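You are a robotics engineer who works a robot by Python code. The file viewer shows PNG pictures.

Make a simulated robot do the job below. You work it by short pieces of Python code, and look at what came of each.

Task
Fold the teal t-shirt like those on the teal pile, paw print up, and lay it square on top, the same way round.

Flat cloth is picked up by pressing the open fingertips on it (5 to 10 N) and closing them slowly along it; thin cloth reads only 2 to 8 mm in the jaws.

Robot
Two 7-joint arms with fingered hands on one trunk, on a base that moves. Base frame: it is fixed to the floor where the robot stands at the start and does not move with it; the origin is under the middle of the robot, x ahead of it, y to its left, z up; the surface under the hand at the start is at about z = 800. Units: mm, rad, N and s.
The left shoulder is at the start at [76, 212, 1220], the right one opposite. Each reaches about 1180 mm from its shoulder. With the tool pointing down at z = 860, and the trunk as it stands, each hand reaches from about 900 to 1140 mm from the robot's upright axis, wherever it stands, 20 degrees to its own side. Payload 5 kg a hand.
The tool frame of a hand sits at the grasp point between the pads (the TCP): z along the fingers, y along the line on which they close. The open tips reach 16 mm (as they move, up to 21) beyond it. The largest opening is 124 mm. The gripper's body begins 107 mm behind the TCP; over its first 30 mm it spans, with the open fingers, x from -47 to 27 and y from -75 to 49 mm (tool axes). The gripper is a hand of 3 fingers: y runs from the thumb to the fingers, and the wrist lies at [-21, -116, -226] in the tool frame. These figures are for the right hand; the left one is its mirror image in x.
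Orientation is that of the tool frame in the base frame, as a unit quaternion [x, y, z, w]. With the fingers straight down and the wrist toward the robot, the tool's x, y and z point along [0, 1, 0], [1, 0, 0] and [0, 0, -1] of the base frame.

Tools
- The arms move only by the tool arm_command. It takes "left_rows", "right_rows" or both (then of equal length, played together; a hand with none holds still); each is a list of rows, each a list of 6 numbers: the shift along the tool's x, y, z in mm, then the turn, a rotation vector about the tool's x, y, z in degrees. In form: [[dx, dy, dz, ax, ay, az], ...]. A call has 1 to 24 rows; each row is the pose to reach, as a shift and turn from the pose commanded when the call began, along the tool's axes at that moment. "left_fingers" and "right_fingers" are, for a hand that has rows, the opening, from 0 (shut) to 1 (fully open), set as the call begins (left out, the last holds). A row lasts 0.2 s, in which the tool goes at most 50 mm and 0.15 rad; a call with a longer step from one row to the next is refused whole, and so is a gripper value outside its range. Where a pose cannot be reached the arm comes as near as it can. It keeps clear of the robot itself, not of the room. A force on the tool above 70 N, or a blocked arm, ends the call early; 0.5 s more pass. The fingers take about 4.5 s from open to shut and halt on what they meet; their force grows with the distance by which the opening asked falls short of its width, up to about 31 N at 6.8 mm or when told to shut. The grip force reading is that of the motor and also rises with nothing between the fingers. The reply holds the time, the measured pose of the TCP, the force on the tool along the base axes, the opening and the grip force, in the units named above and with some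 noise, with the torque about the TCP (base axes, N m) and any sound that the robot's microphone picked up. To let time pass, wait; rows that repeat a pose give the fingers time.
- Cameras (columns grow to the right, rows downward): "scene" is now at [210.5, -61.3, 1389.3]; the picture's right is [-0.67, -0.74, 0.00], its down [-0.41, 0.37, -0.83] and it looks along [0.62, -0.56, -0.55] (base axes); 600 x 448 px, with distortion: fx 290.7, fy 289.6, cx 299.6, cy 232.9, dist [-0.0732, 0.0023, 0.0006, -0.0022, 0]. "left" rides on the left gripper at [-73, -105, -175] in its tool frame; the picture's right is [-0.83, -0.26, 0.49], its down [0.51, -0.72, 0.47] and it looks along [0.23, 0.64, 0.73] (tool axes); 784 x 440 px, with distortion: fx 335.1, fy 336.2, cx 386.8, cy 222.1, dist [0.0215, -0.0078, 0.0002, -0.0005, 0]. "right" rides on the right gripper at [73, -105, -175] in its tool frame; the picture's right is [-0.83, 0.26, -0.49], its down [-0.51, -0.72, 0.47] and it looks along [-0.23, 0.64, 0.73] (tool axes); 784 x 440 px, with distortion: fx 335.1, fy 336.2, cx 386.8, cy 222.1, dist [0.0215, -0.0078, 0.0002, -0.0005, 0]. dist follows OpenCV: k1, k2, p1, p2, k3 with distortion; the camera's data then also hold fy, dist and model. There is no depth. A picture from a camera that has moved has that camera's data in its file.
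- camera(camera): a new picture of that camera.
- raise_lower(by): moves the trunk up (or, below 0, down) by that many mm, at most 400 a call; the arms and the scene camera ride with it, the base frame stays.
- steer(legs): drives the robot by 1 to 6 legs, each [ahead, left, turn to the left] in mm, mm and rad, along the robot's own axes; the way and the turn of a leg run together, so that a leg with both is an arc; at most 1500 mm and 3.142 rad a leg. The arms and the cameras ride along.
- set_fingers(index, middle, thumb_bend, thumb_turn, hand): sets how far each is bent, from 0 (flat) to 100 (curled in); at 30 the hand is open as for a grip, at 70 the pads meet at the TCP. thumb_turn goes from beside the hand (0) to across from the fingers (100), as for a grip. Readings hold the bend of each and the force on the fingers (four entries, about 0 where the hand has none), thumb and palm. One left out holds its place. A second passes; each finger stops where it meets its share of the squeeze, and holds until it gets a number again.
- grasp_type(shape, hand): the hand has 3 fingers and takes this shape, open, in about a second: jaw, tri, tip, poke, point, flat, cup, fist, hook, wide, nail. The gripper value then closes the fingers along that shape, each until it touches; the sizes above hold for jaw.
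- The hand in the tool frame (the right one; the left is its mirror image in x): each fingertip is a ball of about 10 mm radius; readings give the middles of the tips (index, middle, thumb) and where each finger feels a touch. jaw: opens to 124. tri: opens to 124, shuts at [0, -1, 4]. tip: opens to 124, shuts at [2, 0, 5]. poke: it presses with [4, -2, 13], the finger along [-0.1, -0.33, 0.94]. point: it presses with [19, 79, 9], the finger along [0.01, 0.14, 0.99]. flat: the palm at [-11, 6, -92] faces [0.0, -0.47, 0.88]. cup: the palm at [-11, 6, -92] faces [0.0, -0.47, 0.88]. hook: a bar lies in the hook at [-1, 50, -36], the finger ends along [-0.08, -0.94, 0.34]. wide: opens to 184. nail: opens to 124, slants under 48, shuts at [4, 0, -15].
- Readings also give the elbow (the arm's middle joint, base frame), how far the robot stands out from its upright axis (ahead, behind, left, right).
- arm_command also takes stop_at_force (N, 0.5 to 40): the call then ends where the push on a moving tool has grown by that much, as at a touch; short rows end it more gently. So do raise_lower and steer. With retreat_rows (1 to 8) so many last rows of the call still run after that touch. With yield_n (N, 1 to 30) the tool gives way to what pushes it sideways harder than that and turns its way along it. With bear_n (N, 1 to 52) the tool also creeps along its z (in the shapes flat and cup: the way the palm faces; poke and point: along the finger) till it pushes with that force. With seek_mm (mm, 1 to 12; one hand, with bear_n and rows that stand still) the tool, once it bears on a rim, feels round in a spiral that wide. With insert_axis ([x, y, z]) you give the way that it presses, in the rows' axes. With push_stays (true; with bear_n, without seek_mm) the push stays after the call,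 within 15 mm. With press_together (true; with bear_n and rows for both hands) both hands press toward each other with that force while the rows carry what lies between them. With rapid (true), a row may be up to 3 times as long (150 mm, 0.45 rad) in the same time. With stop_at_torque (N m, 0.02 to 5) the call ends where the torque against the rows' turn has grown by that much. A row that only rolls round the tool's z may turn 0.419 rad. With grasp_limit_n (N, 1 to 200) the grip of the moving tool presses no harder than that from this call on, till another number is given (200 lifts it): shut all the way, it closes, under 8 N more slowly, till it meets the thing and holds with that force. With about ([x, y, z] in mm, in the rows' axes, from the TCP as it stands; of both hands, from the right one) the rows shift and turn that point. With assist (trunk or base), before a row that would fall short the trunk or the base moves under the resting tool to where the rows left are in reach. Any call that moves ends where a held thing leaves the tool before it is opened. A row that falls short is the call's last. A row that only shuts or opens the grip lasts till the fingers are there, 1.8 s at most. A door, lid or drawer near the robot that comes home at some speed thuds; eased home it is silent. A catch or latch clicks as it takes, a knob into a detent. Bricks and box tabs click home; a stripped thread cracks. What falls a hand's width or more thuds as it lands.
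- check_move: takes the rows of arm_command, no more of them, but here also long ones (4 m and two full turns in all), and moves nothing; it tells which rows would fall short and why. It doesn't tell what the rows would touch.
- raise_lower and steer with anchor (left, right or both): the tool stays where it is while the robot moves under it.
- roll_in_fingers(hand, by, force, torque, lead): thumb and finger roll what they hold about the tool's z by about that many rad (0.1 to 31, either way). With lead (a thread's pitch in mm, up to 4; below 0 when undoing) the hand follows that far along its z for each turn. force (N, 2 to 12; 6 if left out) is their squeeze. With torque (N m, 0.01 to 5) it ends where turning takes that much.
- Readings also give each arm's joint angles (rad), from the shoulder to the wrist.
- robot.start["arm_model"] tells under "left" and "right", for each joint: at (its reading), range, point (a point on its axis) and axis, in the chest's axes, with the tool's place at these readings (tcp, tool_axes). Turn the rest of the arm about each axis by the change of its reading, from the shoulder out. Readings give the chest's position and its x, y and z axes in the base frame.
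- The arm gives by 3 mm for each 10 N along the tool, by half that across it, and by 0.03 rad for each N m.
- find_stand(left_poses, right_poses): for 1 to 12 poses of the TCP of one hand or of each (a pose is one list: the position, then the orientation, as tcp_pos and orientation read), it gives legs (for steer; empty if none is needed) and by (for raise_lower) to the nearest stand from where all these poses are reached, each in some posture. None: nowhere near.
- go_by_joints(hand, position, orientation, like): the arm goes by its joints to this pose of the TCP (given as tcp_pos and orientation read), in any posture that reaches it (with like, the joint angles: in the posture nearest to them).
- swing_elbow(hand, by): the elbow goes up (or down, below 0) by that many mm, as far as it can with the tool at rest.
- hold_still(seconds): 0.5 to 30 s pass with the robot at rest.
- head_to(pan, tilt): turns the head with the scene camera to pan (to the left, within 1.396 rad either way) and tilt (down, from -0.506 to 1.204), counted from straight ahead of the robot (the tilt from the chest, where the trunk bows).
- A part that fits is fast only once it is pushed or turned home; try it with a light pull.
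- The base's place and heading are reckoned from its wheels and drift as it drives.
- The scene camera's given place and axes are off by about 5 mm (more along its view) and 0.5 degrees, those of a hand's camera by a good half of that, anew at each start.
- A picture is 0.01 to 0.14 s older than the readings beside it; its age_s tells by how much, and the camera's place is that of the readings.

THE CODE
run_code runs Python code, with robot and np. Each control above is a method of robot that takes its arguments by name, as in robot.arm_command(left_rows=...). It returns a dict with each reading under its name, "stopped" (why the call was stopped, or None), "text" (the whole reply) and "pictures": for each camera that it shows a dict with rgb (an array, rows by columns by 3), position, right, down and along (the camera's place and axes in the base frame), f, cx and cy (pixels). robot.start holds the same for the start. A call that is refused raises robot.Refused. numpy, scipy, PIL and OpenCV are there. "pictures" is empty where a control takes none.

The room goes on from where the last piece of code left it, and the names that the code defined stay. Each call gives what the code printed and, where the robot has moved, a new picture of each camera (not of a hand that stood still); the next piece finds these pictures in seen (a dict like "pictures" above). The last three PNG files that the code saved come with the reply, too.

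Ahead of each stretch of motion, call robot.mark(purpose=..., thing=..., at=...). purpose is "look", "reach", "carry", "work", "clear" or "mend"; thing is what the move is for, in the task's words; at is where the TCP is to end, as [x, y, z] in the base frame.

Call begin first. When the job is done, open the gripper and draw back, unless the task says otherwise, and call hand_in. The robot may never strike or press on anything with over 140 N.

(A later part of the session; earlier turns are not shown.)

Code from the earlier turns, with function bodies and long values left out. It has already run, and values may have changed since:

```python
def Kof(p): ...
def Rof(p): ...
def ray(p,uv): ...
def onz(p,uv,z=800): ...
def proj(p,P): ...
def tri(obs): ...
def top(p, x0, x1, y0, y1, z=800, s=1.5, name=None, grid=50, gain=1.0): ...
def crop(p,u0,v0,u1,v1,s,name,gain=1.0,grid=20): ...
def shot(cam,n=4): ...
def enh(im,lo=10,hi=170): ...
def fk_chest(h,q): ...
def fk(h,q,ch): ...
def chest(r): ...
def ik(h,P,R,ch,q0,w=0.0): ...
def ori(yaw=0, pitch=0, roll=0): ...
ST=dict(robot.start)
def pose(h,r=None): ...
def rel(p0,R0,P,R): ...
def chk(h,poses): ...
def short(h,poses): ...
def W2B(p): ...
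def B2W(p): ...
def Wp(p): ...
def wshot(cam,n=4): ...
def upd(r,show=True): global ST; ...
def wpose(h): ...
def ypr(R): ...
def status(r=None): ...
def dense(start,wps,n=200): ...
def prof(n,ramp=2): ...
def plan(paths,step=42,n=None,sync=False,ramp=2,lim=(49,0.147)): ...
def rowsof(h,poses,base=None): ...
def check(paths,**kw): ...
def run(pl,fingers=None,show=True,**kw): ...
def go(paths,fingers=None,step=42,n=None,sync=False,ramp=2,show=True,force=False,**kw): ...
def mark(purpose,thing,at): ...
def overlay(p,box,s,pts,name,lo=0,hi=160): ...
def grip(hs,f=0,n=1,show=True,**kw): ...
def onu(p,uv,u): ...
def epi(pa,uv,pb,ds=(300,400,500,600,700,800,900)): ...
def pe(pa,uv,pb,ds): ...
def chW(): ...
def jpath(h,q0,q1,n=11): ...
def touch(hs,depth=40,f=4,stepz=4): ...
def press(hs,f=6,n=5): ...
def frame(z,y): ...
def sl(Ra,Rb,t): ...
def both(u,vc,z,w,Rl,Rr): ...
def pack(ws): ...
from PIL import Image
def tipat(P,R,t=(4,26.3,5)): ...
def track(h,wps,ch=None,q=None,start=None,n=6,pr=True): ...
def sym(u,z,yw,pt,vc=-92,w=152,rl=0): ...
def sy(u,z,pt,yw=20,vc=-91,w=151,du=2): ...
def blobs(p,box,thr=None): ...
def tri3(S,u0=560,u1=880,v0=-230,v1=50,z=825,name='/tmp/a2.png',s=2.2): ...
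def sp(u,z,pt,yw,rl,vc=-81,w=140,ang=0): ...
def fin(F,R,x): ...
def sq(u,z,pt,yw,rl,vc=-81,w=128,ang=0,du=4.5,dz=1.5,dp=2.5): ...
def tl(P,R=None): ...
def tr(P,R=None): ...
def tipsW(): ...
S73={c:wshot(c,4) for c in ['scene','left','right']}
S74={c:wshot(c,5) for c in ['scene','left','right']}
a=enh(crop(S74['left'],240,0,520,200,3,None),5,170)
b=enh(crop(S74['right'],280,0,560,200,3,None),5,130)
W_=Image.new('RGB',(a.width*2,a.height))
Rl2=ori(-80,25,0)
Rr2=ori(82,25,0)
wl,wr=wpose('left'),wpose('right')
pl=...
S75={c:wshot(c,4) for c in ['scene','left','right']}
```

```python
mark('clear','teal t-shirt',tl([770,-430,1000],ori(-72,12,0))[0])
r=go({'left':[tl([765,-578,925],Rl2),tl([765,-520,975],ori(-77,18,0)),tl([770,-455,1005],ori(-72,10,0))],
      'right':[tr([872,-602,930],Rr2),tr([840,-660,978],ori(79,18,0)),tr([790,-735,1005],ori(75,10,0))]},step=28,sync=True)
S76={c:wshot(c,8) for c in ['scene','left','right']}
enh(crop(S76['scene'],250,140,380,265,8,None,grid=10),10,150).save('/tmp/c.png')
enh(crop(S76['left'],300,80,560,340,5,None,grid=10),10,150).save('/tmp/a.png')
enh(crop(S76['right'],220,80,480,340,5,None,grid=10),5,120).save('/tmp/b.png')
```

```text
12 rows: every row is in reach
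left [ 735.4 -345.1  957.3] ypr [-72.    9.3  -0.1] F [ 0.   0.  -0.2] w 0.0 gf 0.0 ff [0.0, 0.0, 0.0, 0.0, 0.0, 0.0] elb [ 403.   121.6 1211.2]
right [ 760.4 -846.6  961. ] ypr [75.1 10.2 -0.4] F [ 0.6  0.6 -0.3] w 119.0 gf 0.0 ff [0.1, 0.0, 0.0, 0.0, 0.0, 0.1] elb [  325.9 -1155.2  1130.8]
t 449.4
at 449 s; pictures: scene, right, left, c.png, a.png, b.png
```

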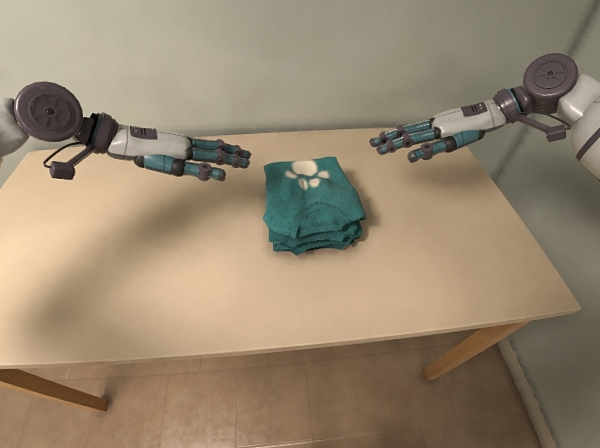

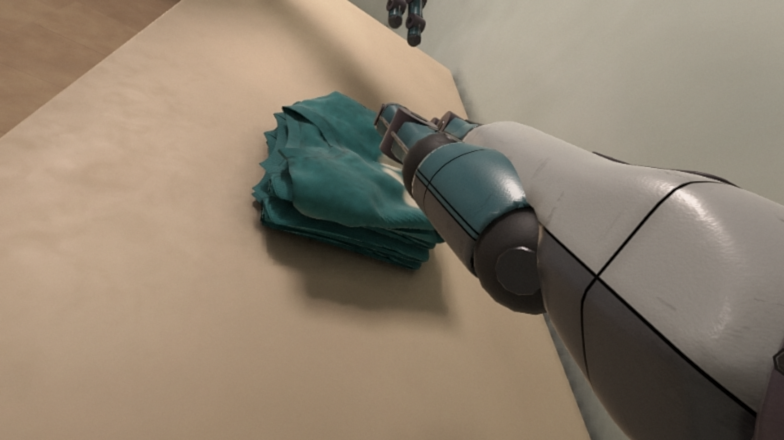

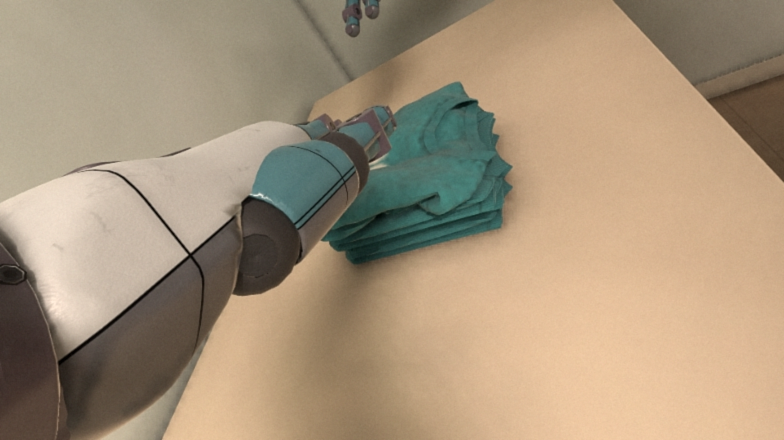

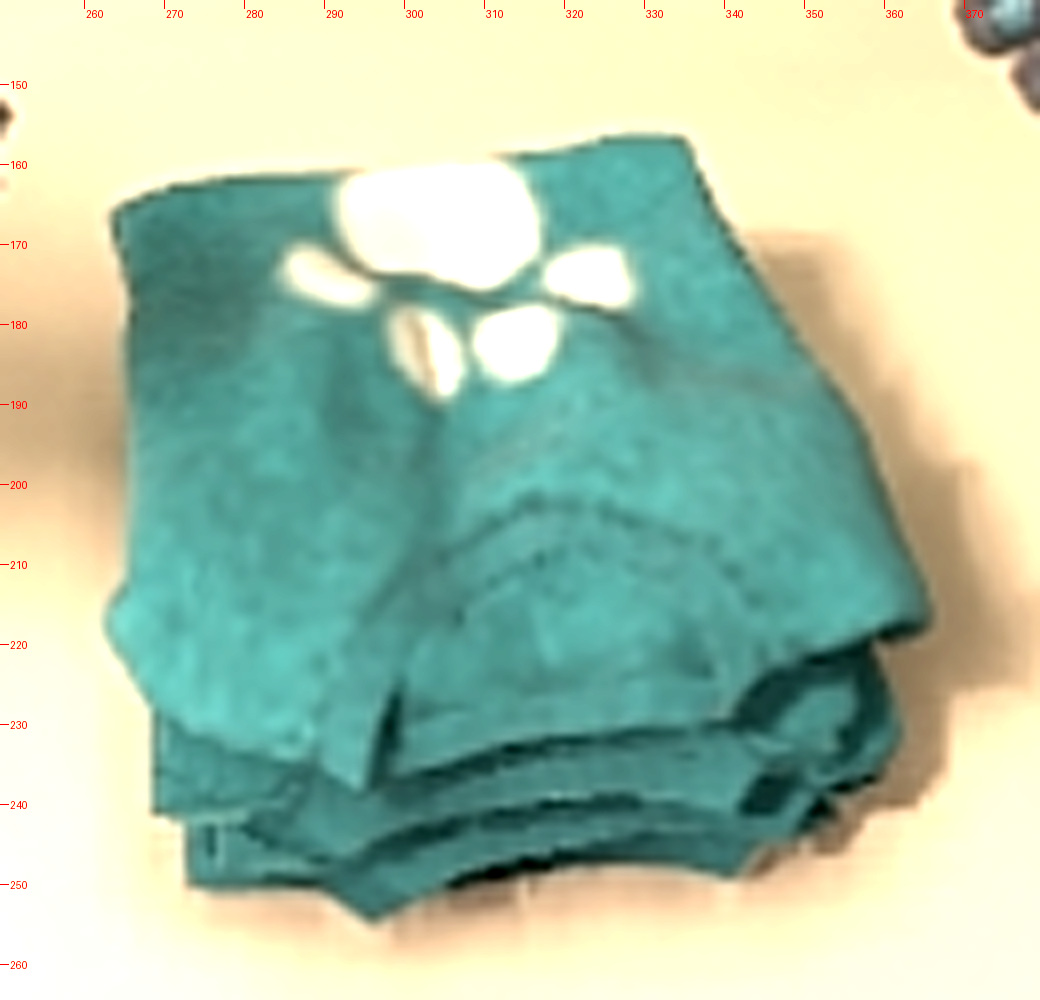

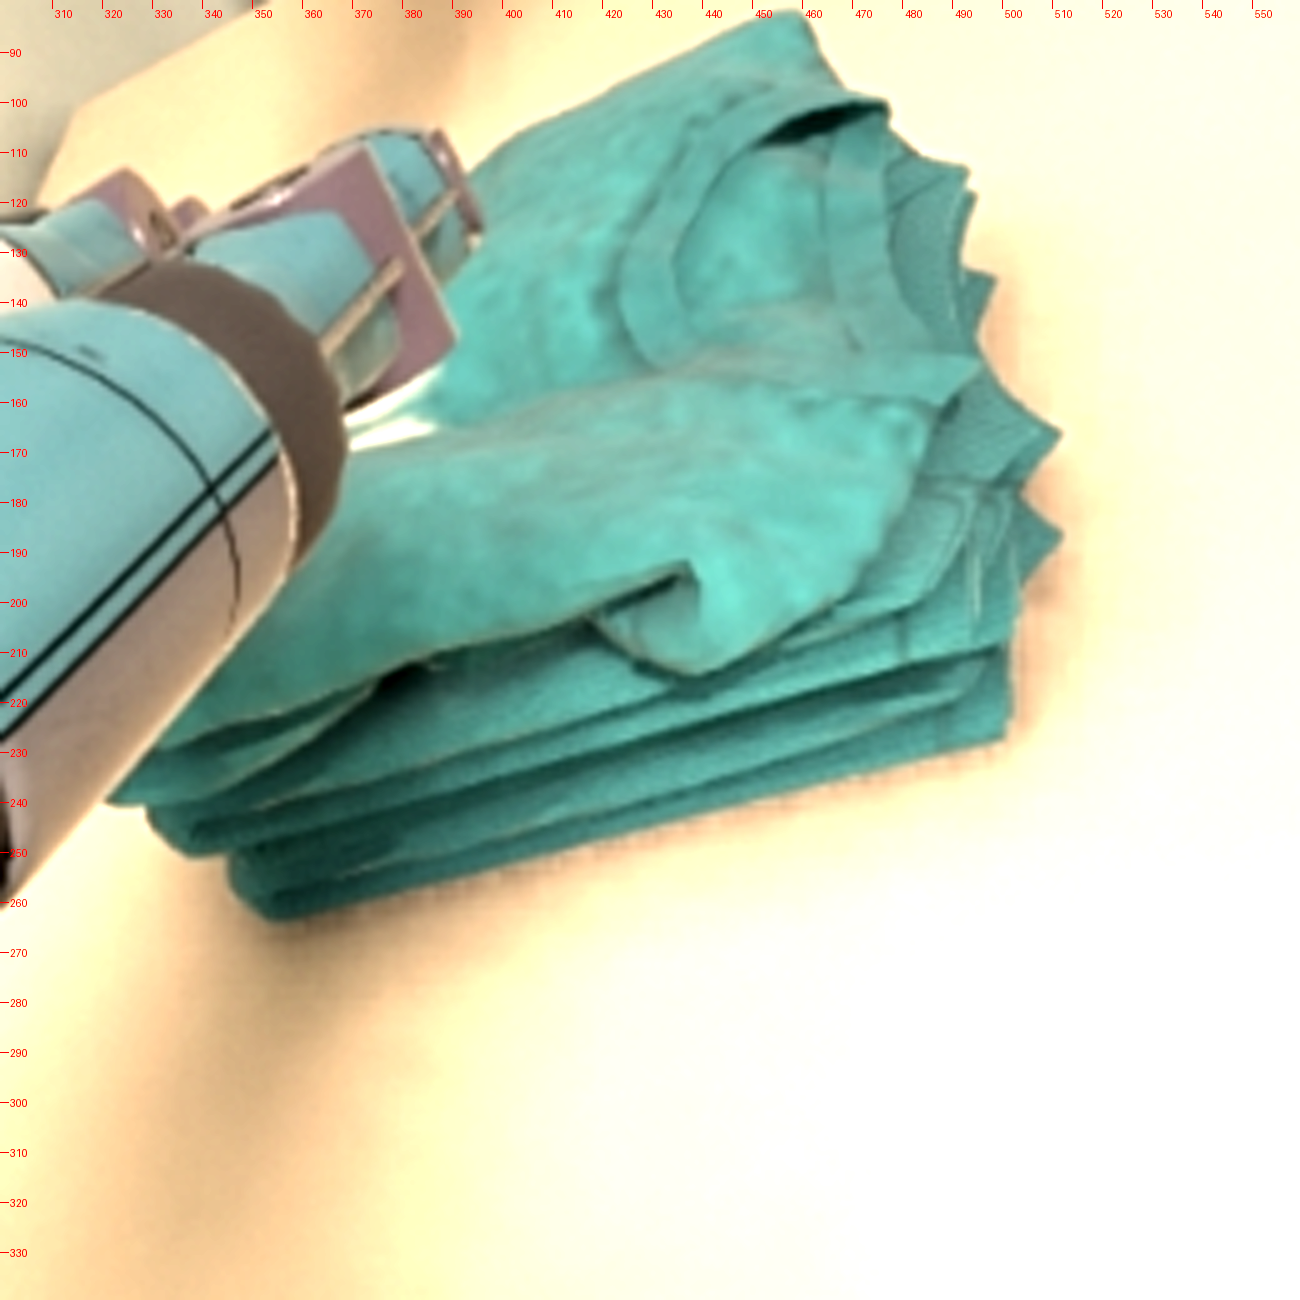

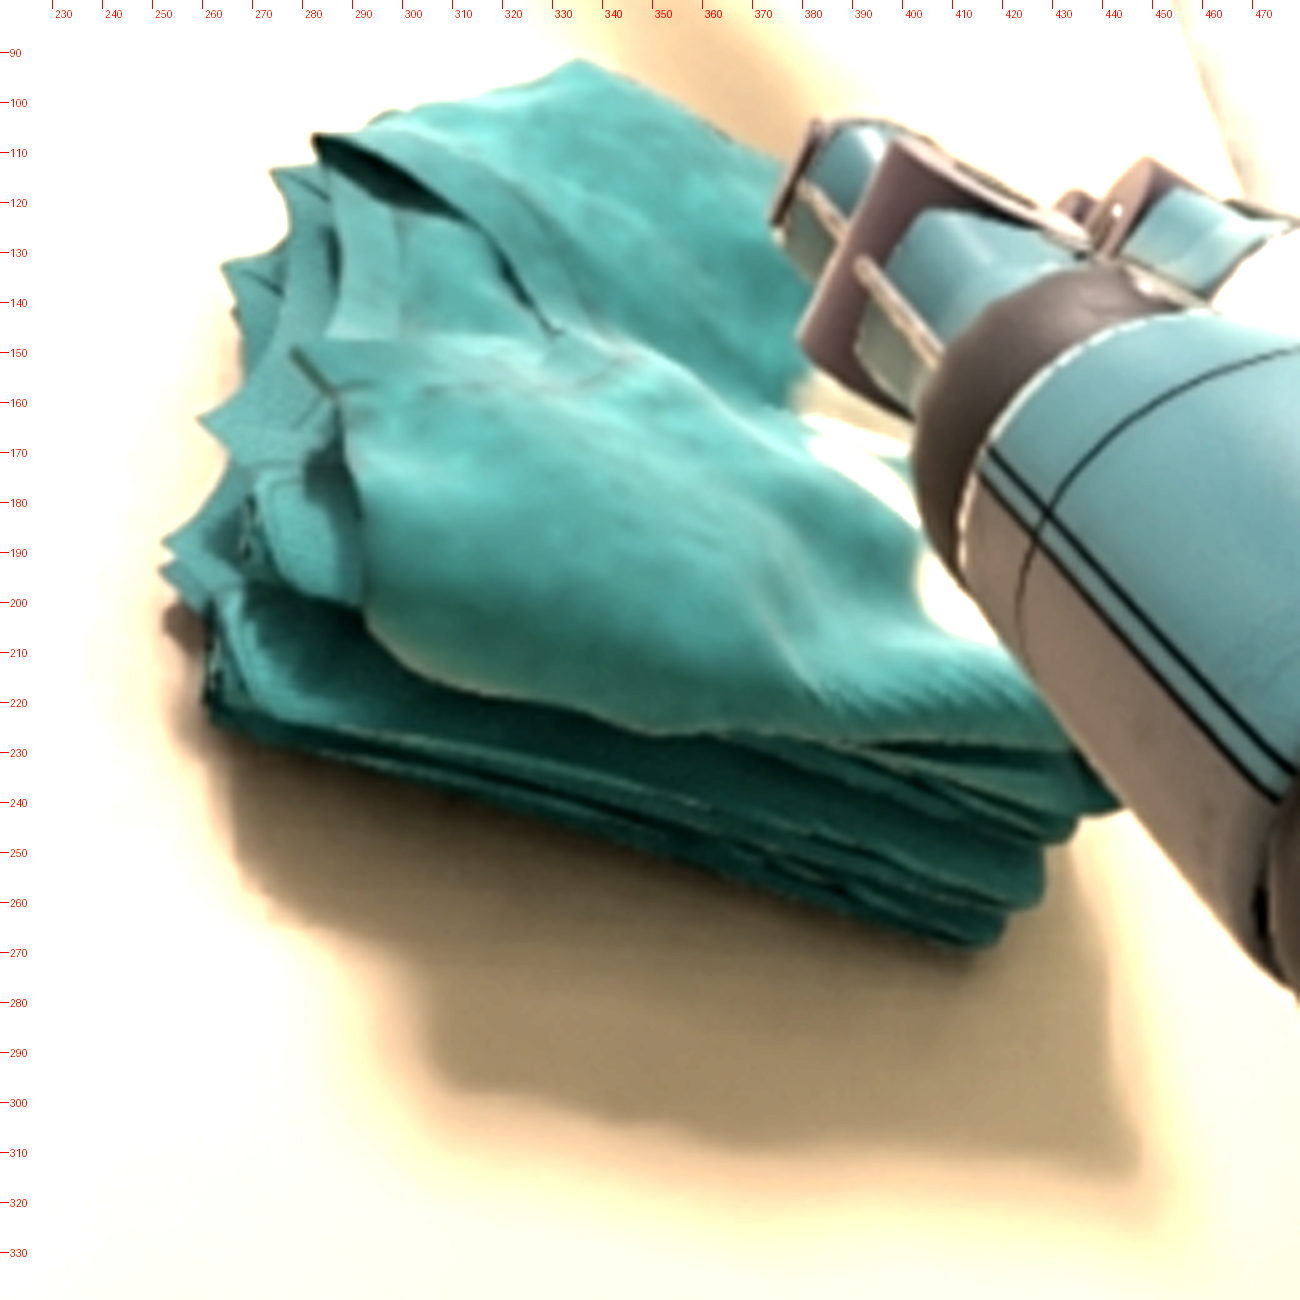

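```python
l,rr,sc=S76['left'],S76['right'],S76['scene']
for k,v in {
'my collar L':[(l,(495,152)),(rr,(282,107)),(sc,(294.5,238))],
'my collar R':[(l,(477,101)),(rr,(278,150)),(sc,(341,230))],
'pile collar L':[(l,(511,166)),(rr,(274,114)),(sc,(293,246.5))],
'pile collar R':[(l,(493,113)),(rr,(259,163)),(sc,(342,240))],
'my shoulder R':[(l,(458,82)),(sc,(366,216))],
'bulge L':[(l,(438,212)),(sc,(263,217))],
'ridge':[(l,(437,190)),(rr,(335,92))],
'pile hem L top':[(l,(501,206)),(sc,(268.7,241))],
'pile hem L bottom':[(l,(500,226.5)),(sc,(273,250))],
'ring apex':[(l,(424,138)),(sc,(318,202))],
}.items():
    P,e=tri(v); print(k,P,np.round(e,1))
print('far corners',onz(sc,(263.5,166),888),onz(sc,(335.5,157),902))
def gam(im,g=0.6,lo=3,hi=140):
    a=np.clip((np.array(im).astype(float)-lo)/(hi-lo),0,1)**g; return Image.fromarray((a*255).astype(np.uint8))
gam(crop(S75['right'],70,0,480,320,4,None),0.55,3,90).save('/tmp/a.png')
gam(crop(S75['left'],210,50,500,345,4,None),0.7,5,130).save('/tmp/b.png')
gam(crop(S73['left'],300,20,460,260,5,None),0.7,5,130).save('/tmp/c.png')
```

```text
my collar L [ 673.2 -542.7  866.5] [5.2 4.4 4.7]
my collar R [ 681.1 -642.7  874.2] [4.2 3.6 3.1]
pile collar L [ 665.6 -537.2  846.5] [6.8 5.3 3.6]
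pile collar R [ 670.  -645.1  848.6] [4.1 2.8 3.4]
my shoulder R [ 699.4 -696.3  887.8] [3.5 3.5]
bulge L [ 732.1 -474.3  878.9] [0.3 0.3]
ridge [ 731.1 -493.7  891.7] [3.5 3.5]
pile hem L top [ 678.  -481.7  855.4] [3.4 3.4]
pile hem L bottom [ 688.4 -489.5  811.6] [0.3 0.3]
ring apex [ 748.6 -597.9  890.7] [3.8 3.8]
far corners [ 898.1 -480.2  888. ] [ 898.2 -664.8  902. ]
at 449 s; pictures: a.png, b.png, c.png
```

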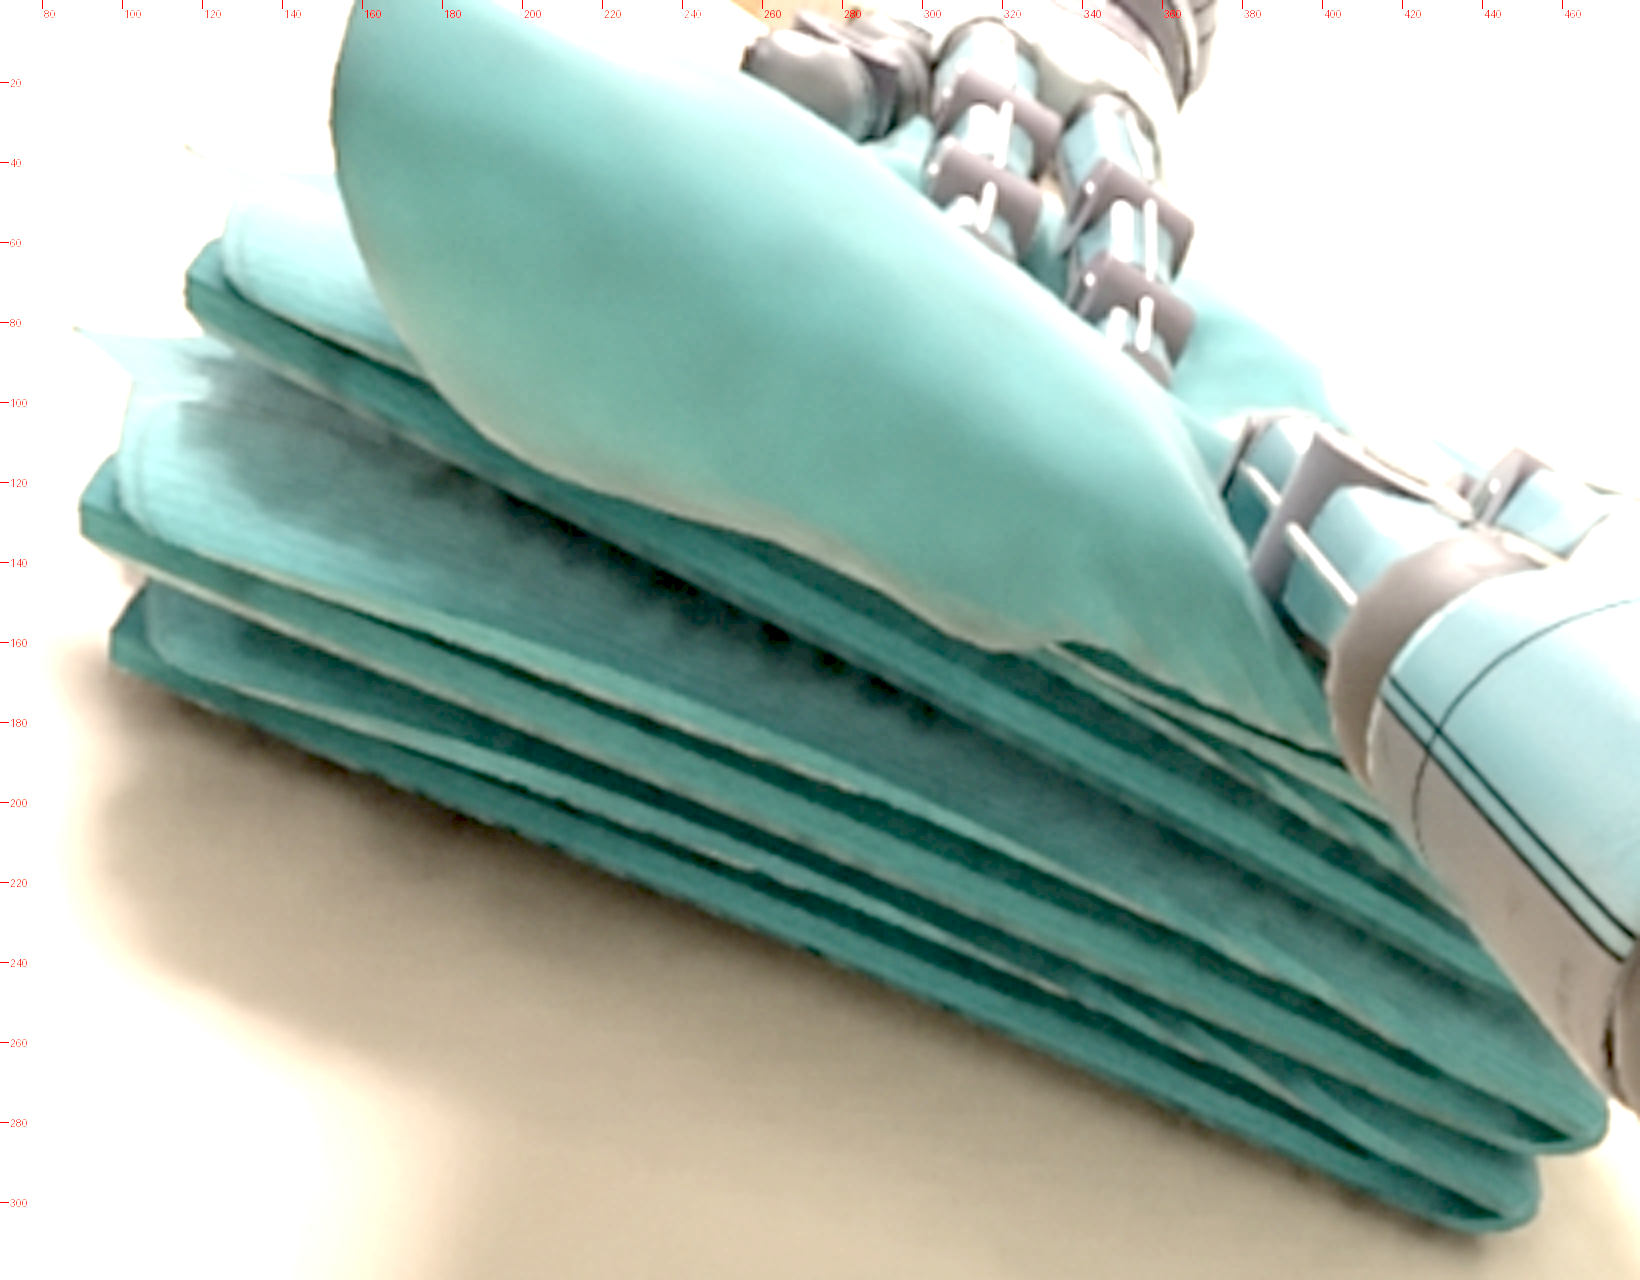

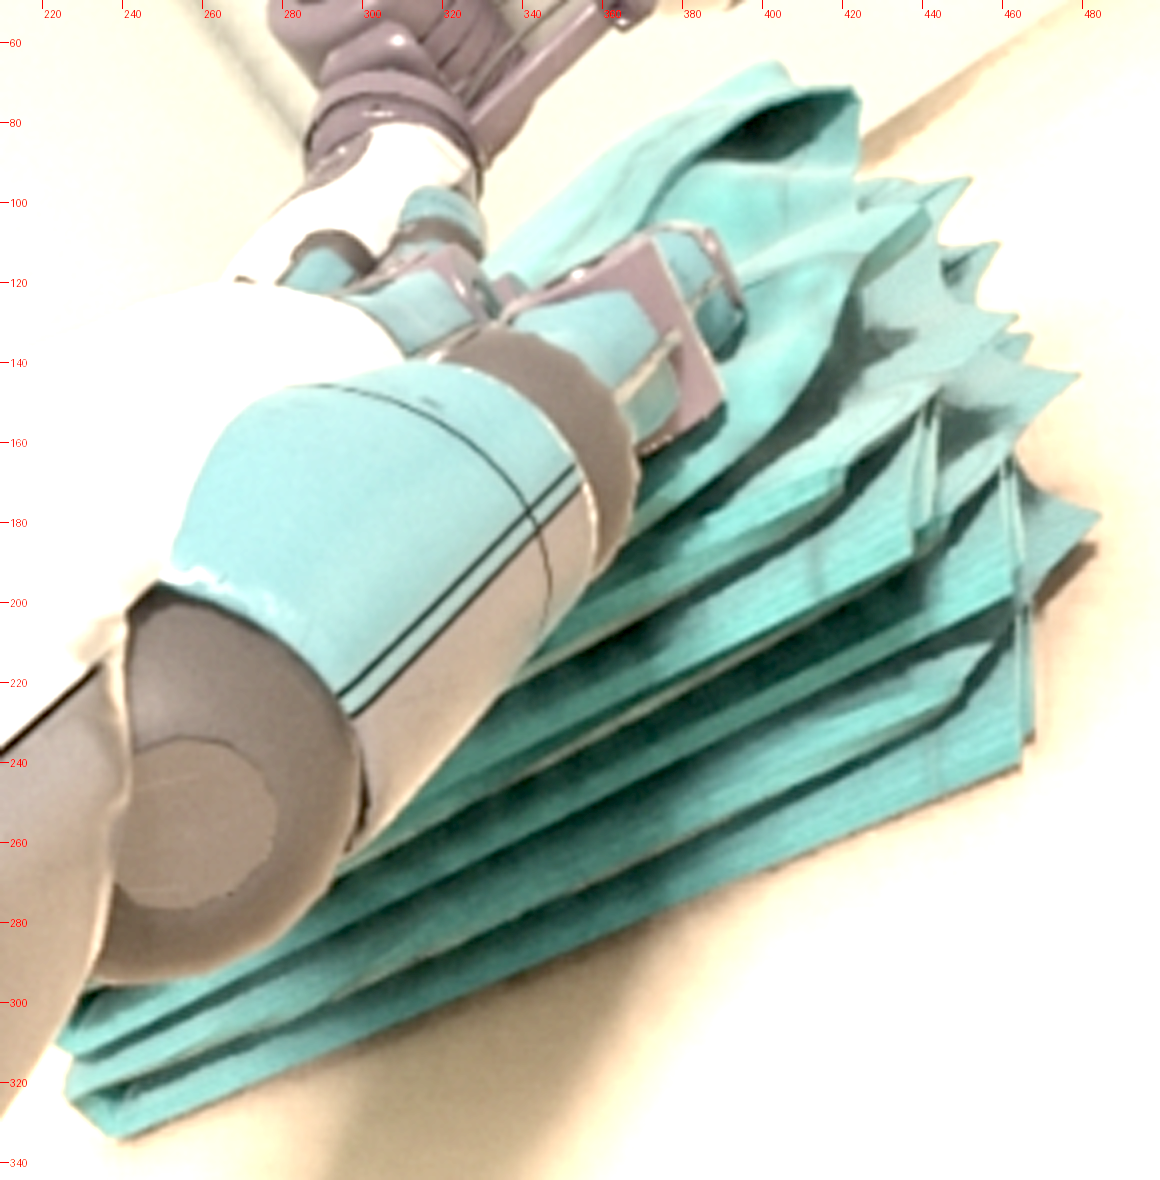

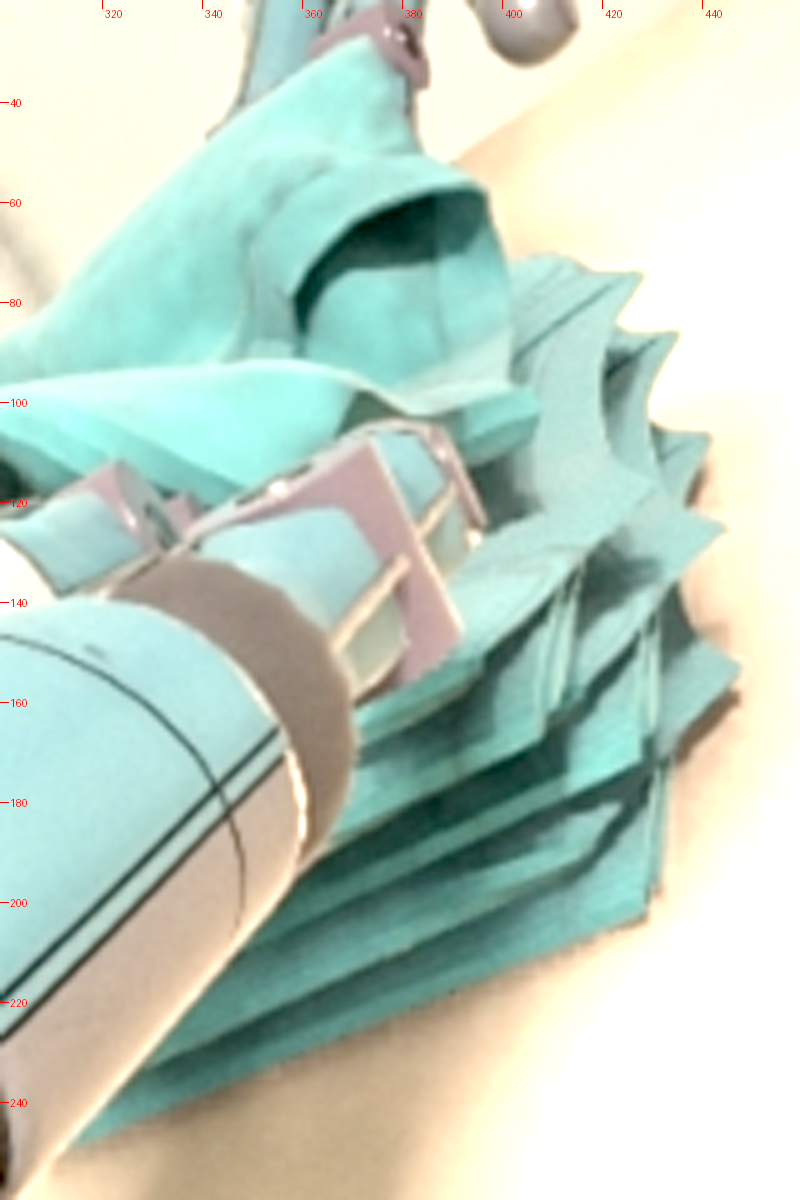

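```python
gam(crop(S73['scene'],255,185,370,260,10,None,grid=10),0.8,15,110).save('/tmp/a.png')
gam(crop(S73['right'],330,40,510,200,7,None,grid=10),0.6,3,90).save('/tmp/b.png')
gam(crop(S76['left'],315,170,470,270,9,None,grid=10),0.8,10,120).save('/tmp/c.png')
```

```text
at 449 s; pictures: a.png, b.png, c.png
```

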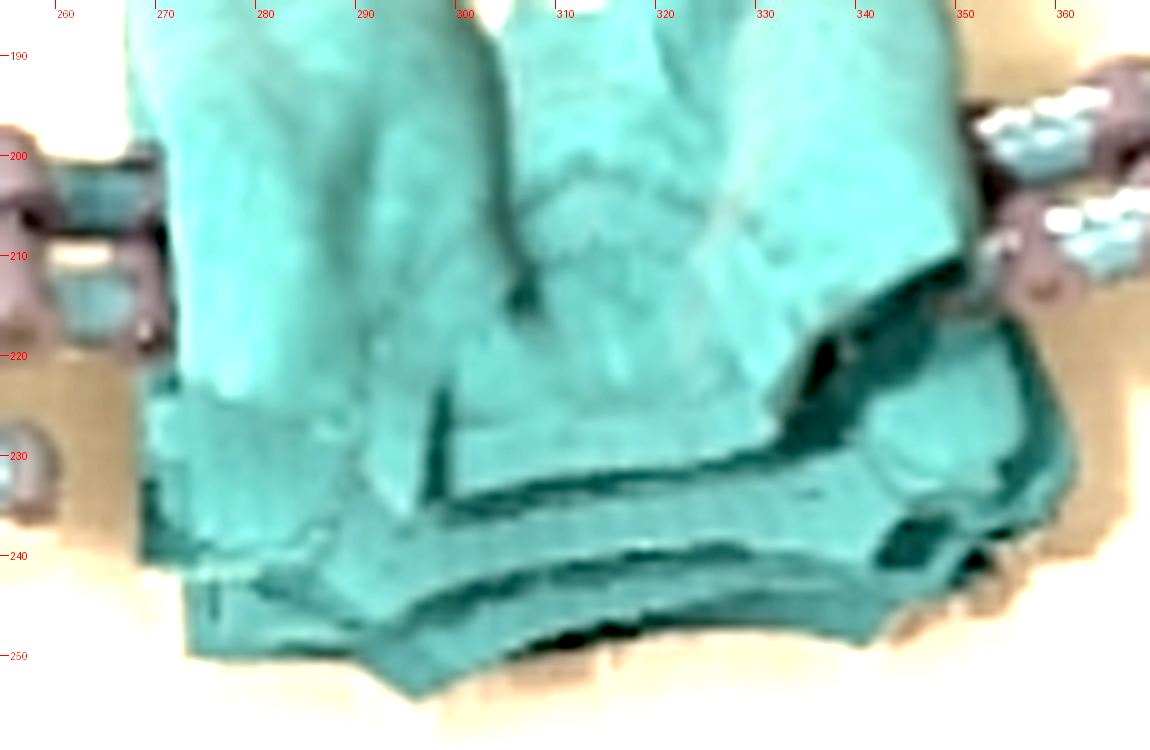

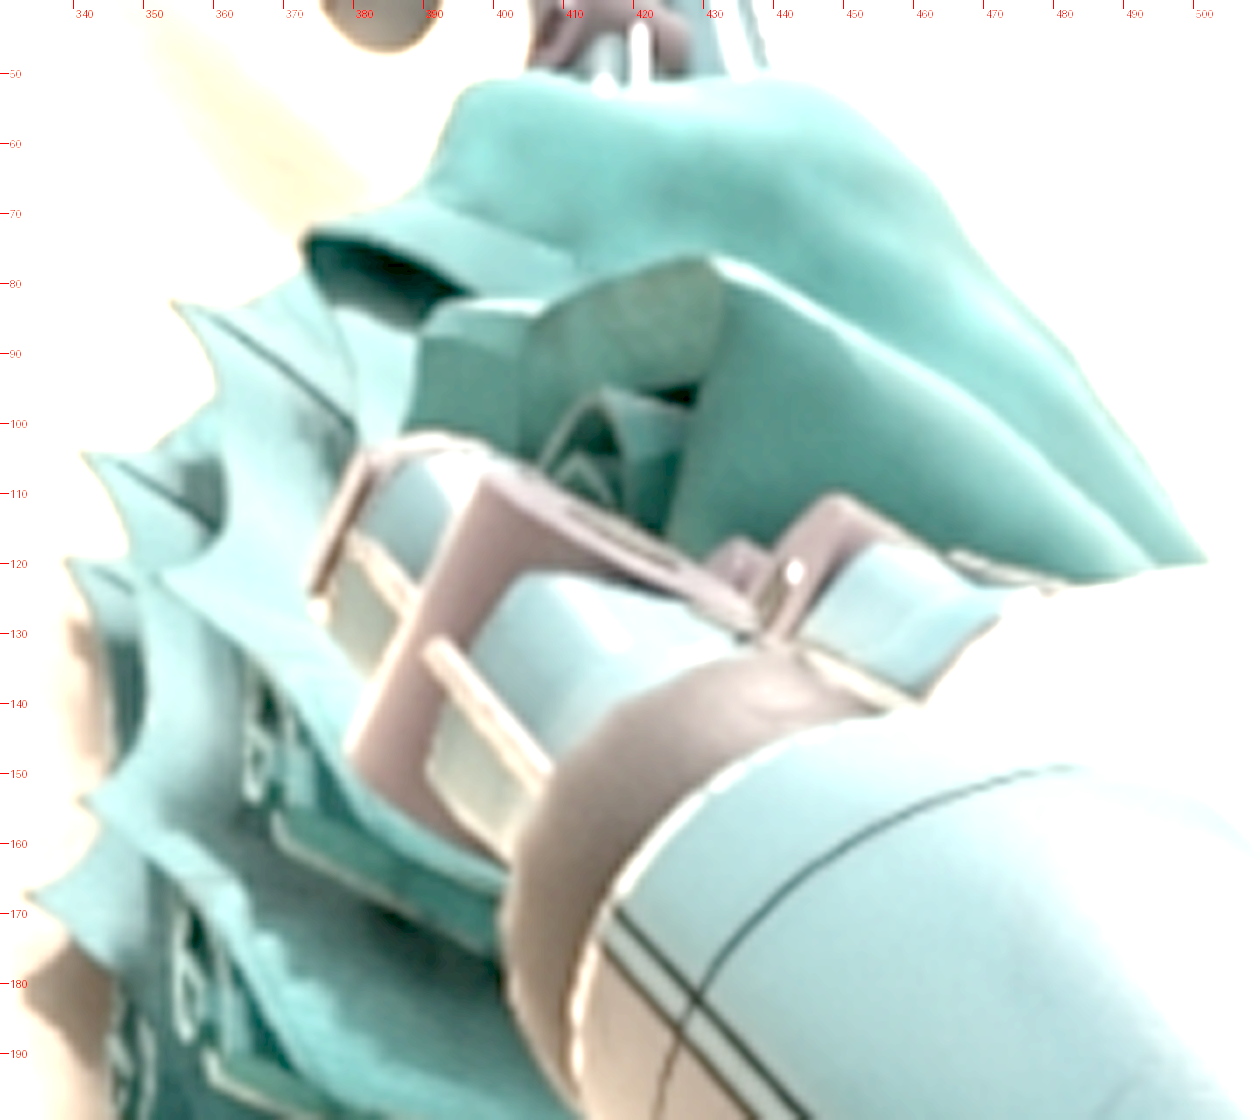

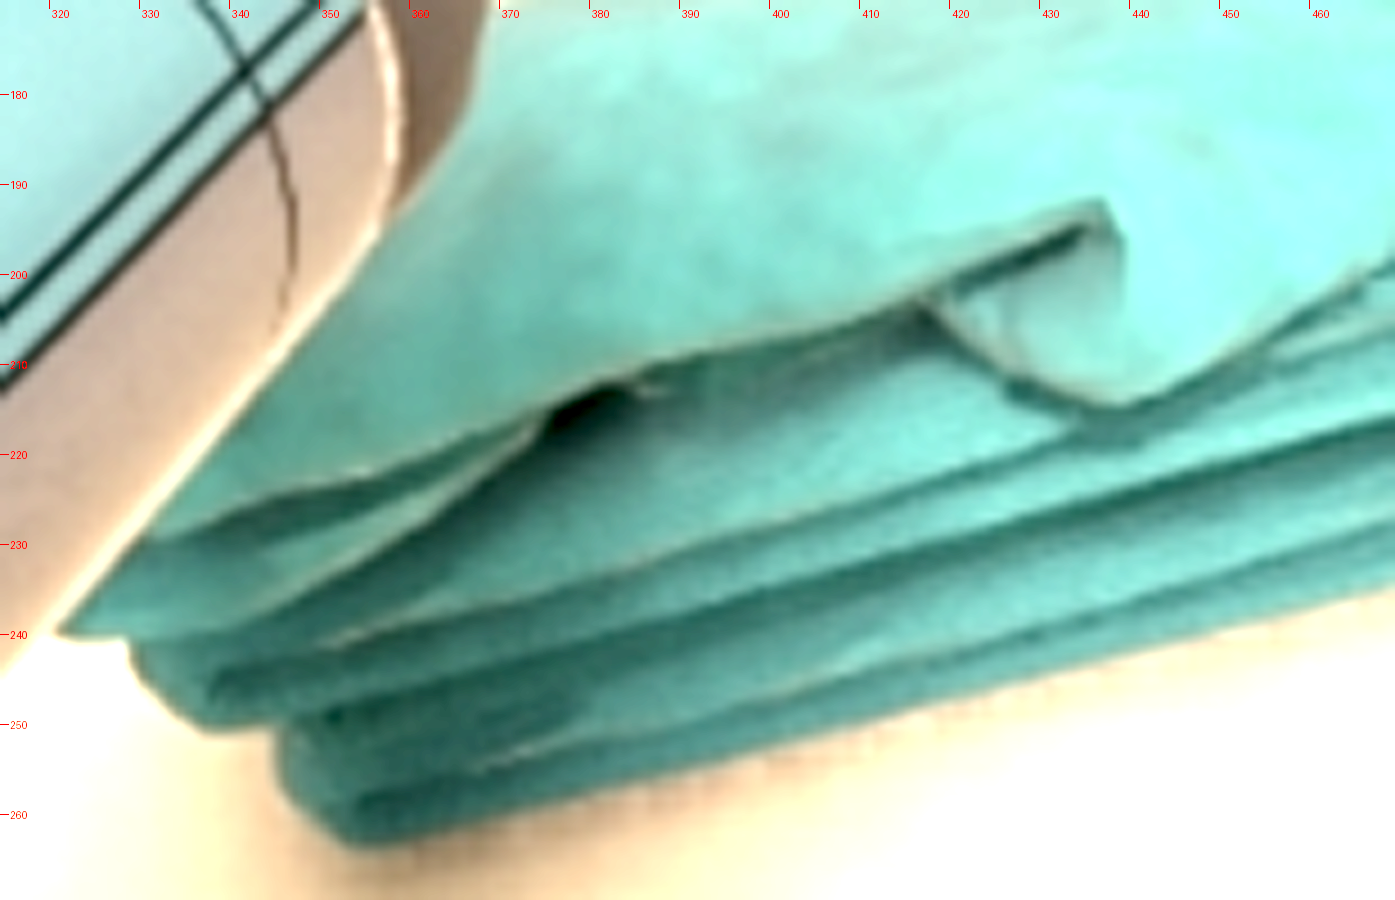

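```python
wl,wr=wpose('left'),wpose('right')
mark('clear','teal t-shirt',wl[0]+[-50,50,60])
r=go({'left':[(wl[0]+[-50,50,60],ori(-62,4,0))],'right':[(wr[0]+[-60,-40,60],ori(62,4,0))]},fingers={'left':1.0,'right':1.0},step=24,sync=True)
print(ST['left_shape'],ST['right_shape']); tipsW()
S77={c:wshot(c,6) for c in ['scene']}
a=enh(crop(S76['scene'],250,140,380,265,6,None,grid=0),10,170); b=enh(crop(S77['scene'],250,140,380,265,6,None,grid=0),10,170)
W_=Image.new('RGB',(a.width*2,a.height)); W_.paste(a,(0,0)); W_.paste(b,(a.width,0)); W_.save('/tmp/a.png')
```

```text
6 rows: every row is in reach
left [ 686.3 -294.2 1016.6] ypr [-62.2   3.8   0. ] F [ 0.3  0.2 -0.1] w 0.0 gf 0.1 ff [0.0, 0.0, 0.0, 0.0, 0.0, 0.0] elb [ 338.3  153.  1238.9]
right [ 700.7 -886.3 1021.4] ypr [61.7  3.9  0.3] F [ 0.   0.7 -0.3] w 119.0 gf 0.0 ff [0.0, 0.1, 0.1, 0.0, 0.1, 0.0] elb [  254.  -1182.2  1183.9]
t 451.2
flat flat
left [array([ 727., -405., 1054.]), array([ 759., -402., 1050.]), array([ 672., -375., 1079.])]
right [array([ 741., -778., 1060.]), array([ 775., -779., 1054.]), array([ 686., -806., 1084.])]
at 451 s; pictures: scene, right, left, a.png
```

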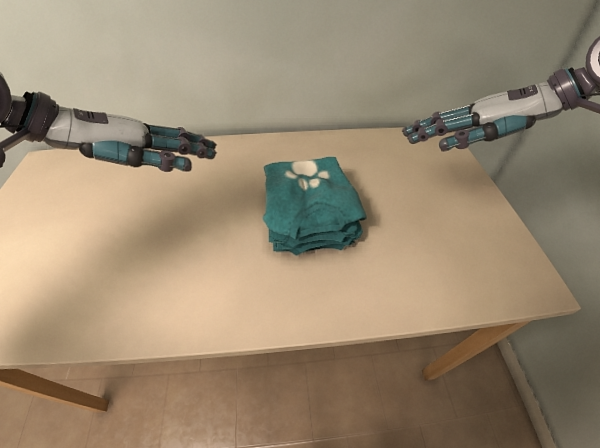

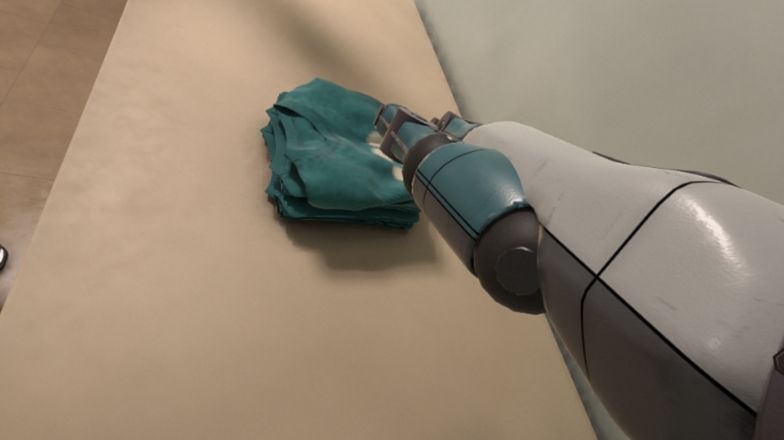

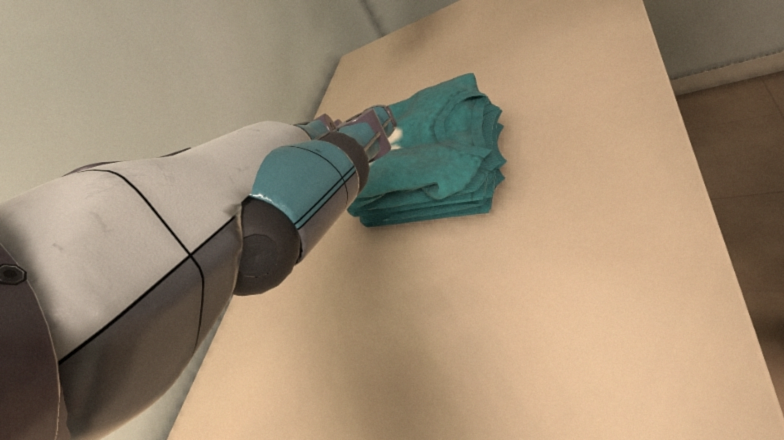

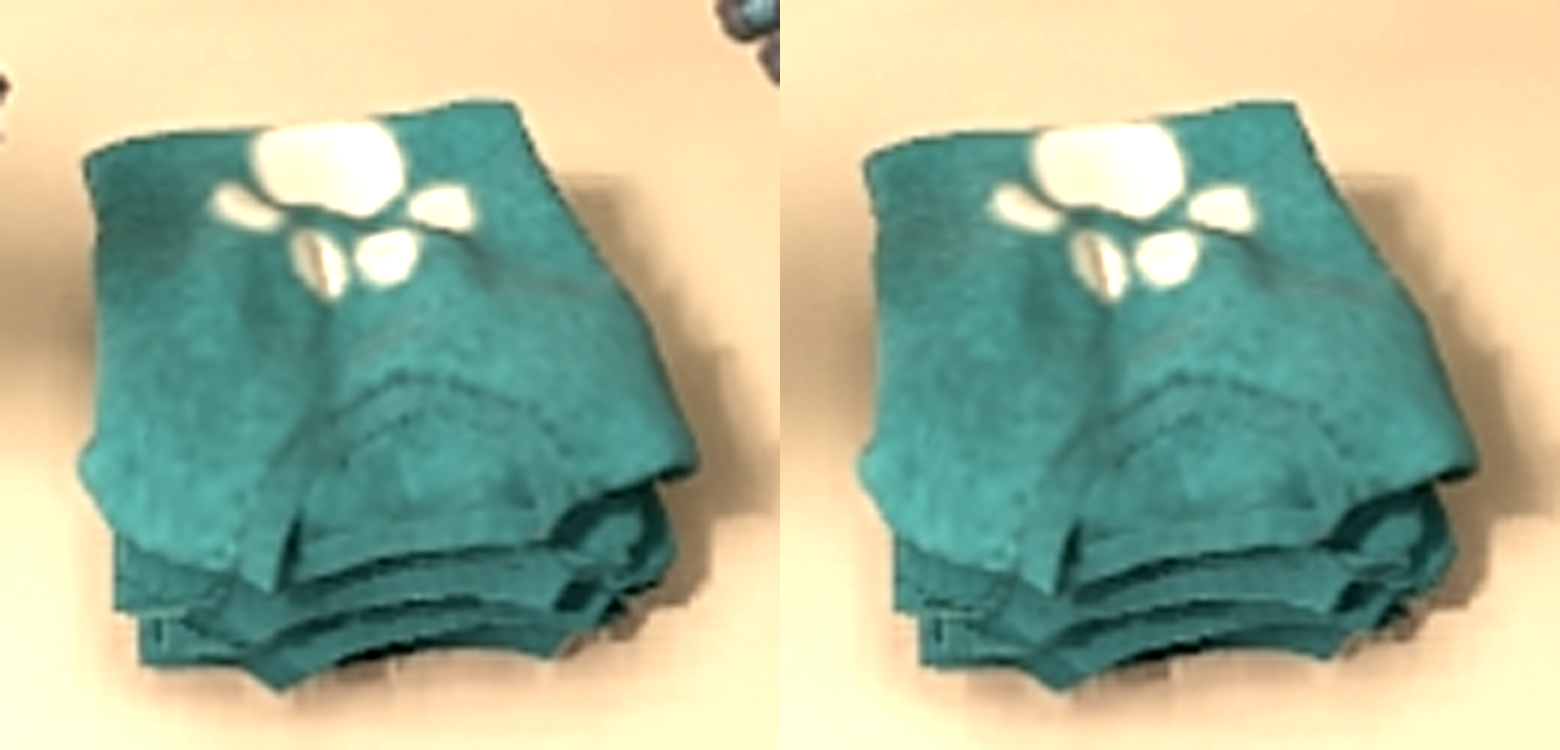

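```python
mark('clear','teal t-shirt',wpose('left')[0])
for h in ('left','right'):
    r=upd(robot.grasp_type(shape='jaw',hand=h),False)
status(r); tipsW()
```

```text
left [ 686.2 -294.3 1016.9] ypr [-62.2   4.    0. ] F [ 0.3  0.  -0.3] w 122.1 gf 0.1 ff [0.0, 0.1, 0.0, 0.1, 0.1, 0.0] elb [ 339.1  153.1 1239.2]
right [ 700.4 -886.3 1021.4] ypr [61.9  3.8  0.3] F [ 0.1  0.5 -0.4] w 119.0 gf 0.2 ff [0.0, 0.0, 0.1, 0.0, 0.0, 0.0] elb [  254.  -1182.2  1183.9]
t 453.0
left [array([ 712., -361., 1018.]), array([ 735., -350., 1017.]), array([ 652., -230., 1009.])]
right [array([ 727., -819., 1023.]), array([ 750., -828., 1022.]), array([ 662., -937., 1012.])]
at 453 s; pictures: scene, left
```

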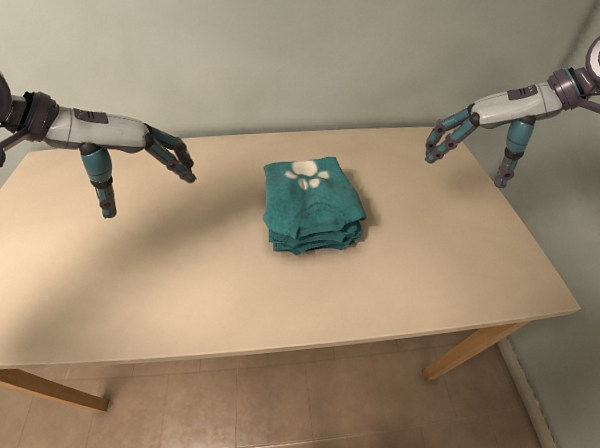

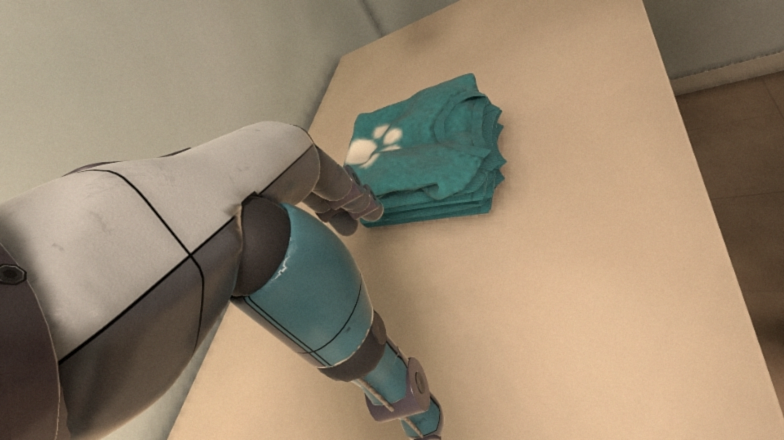

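Request:
hand_in()

```text
Handed in.
```

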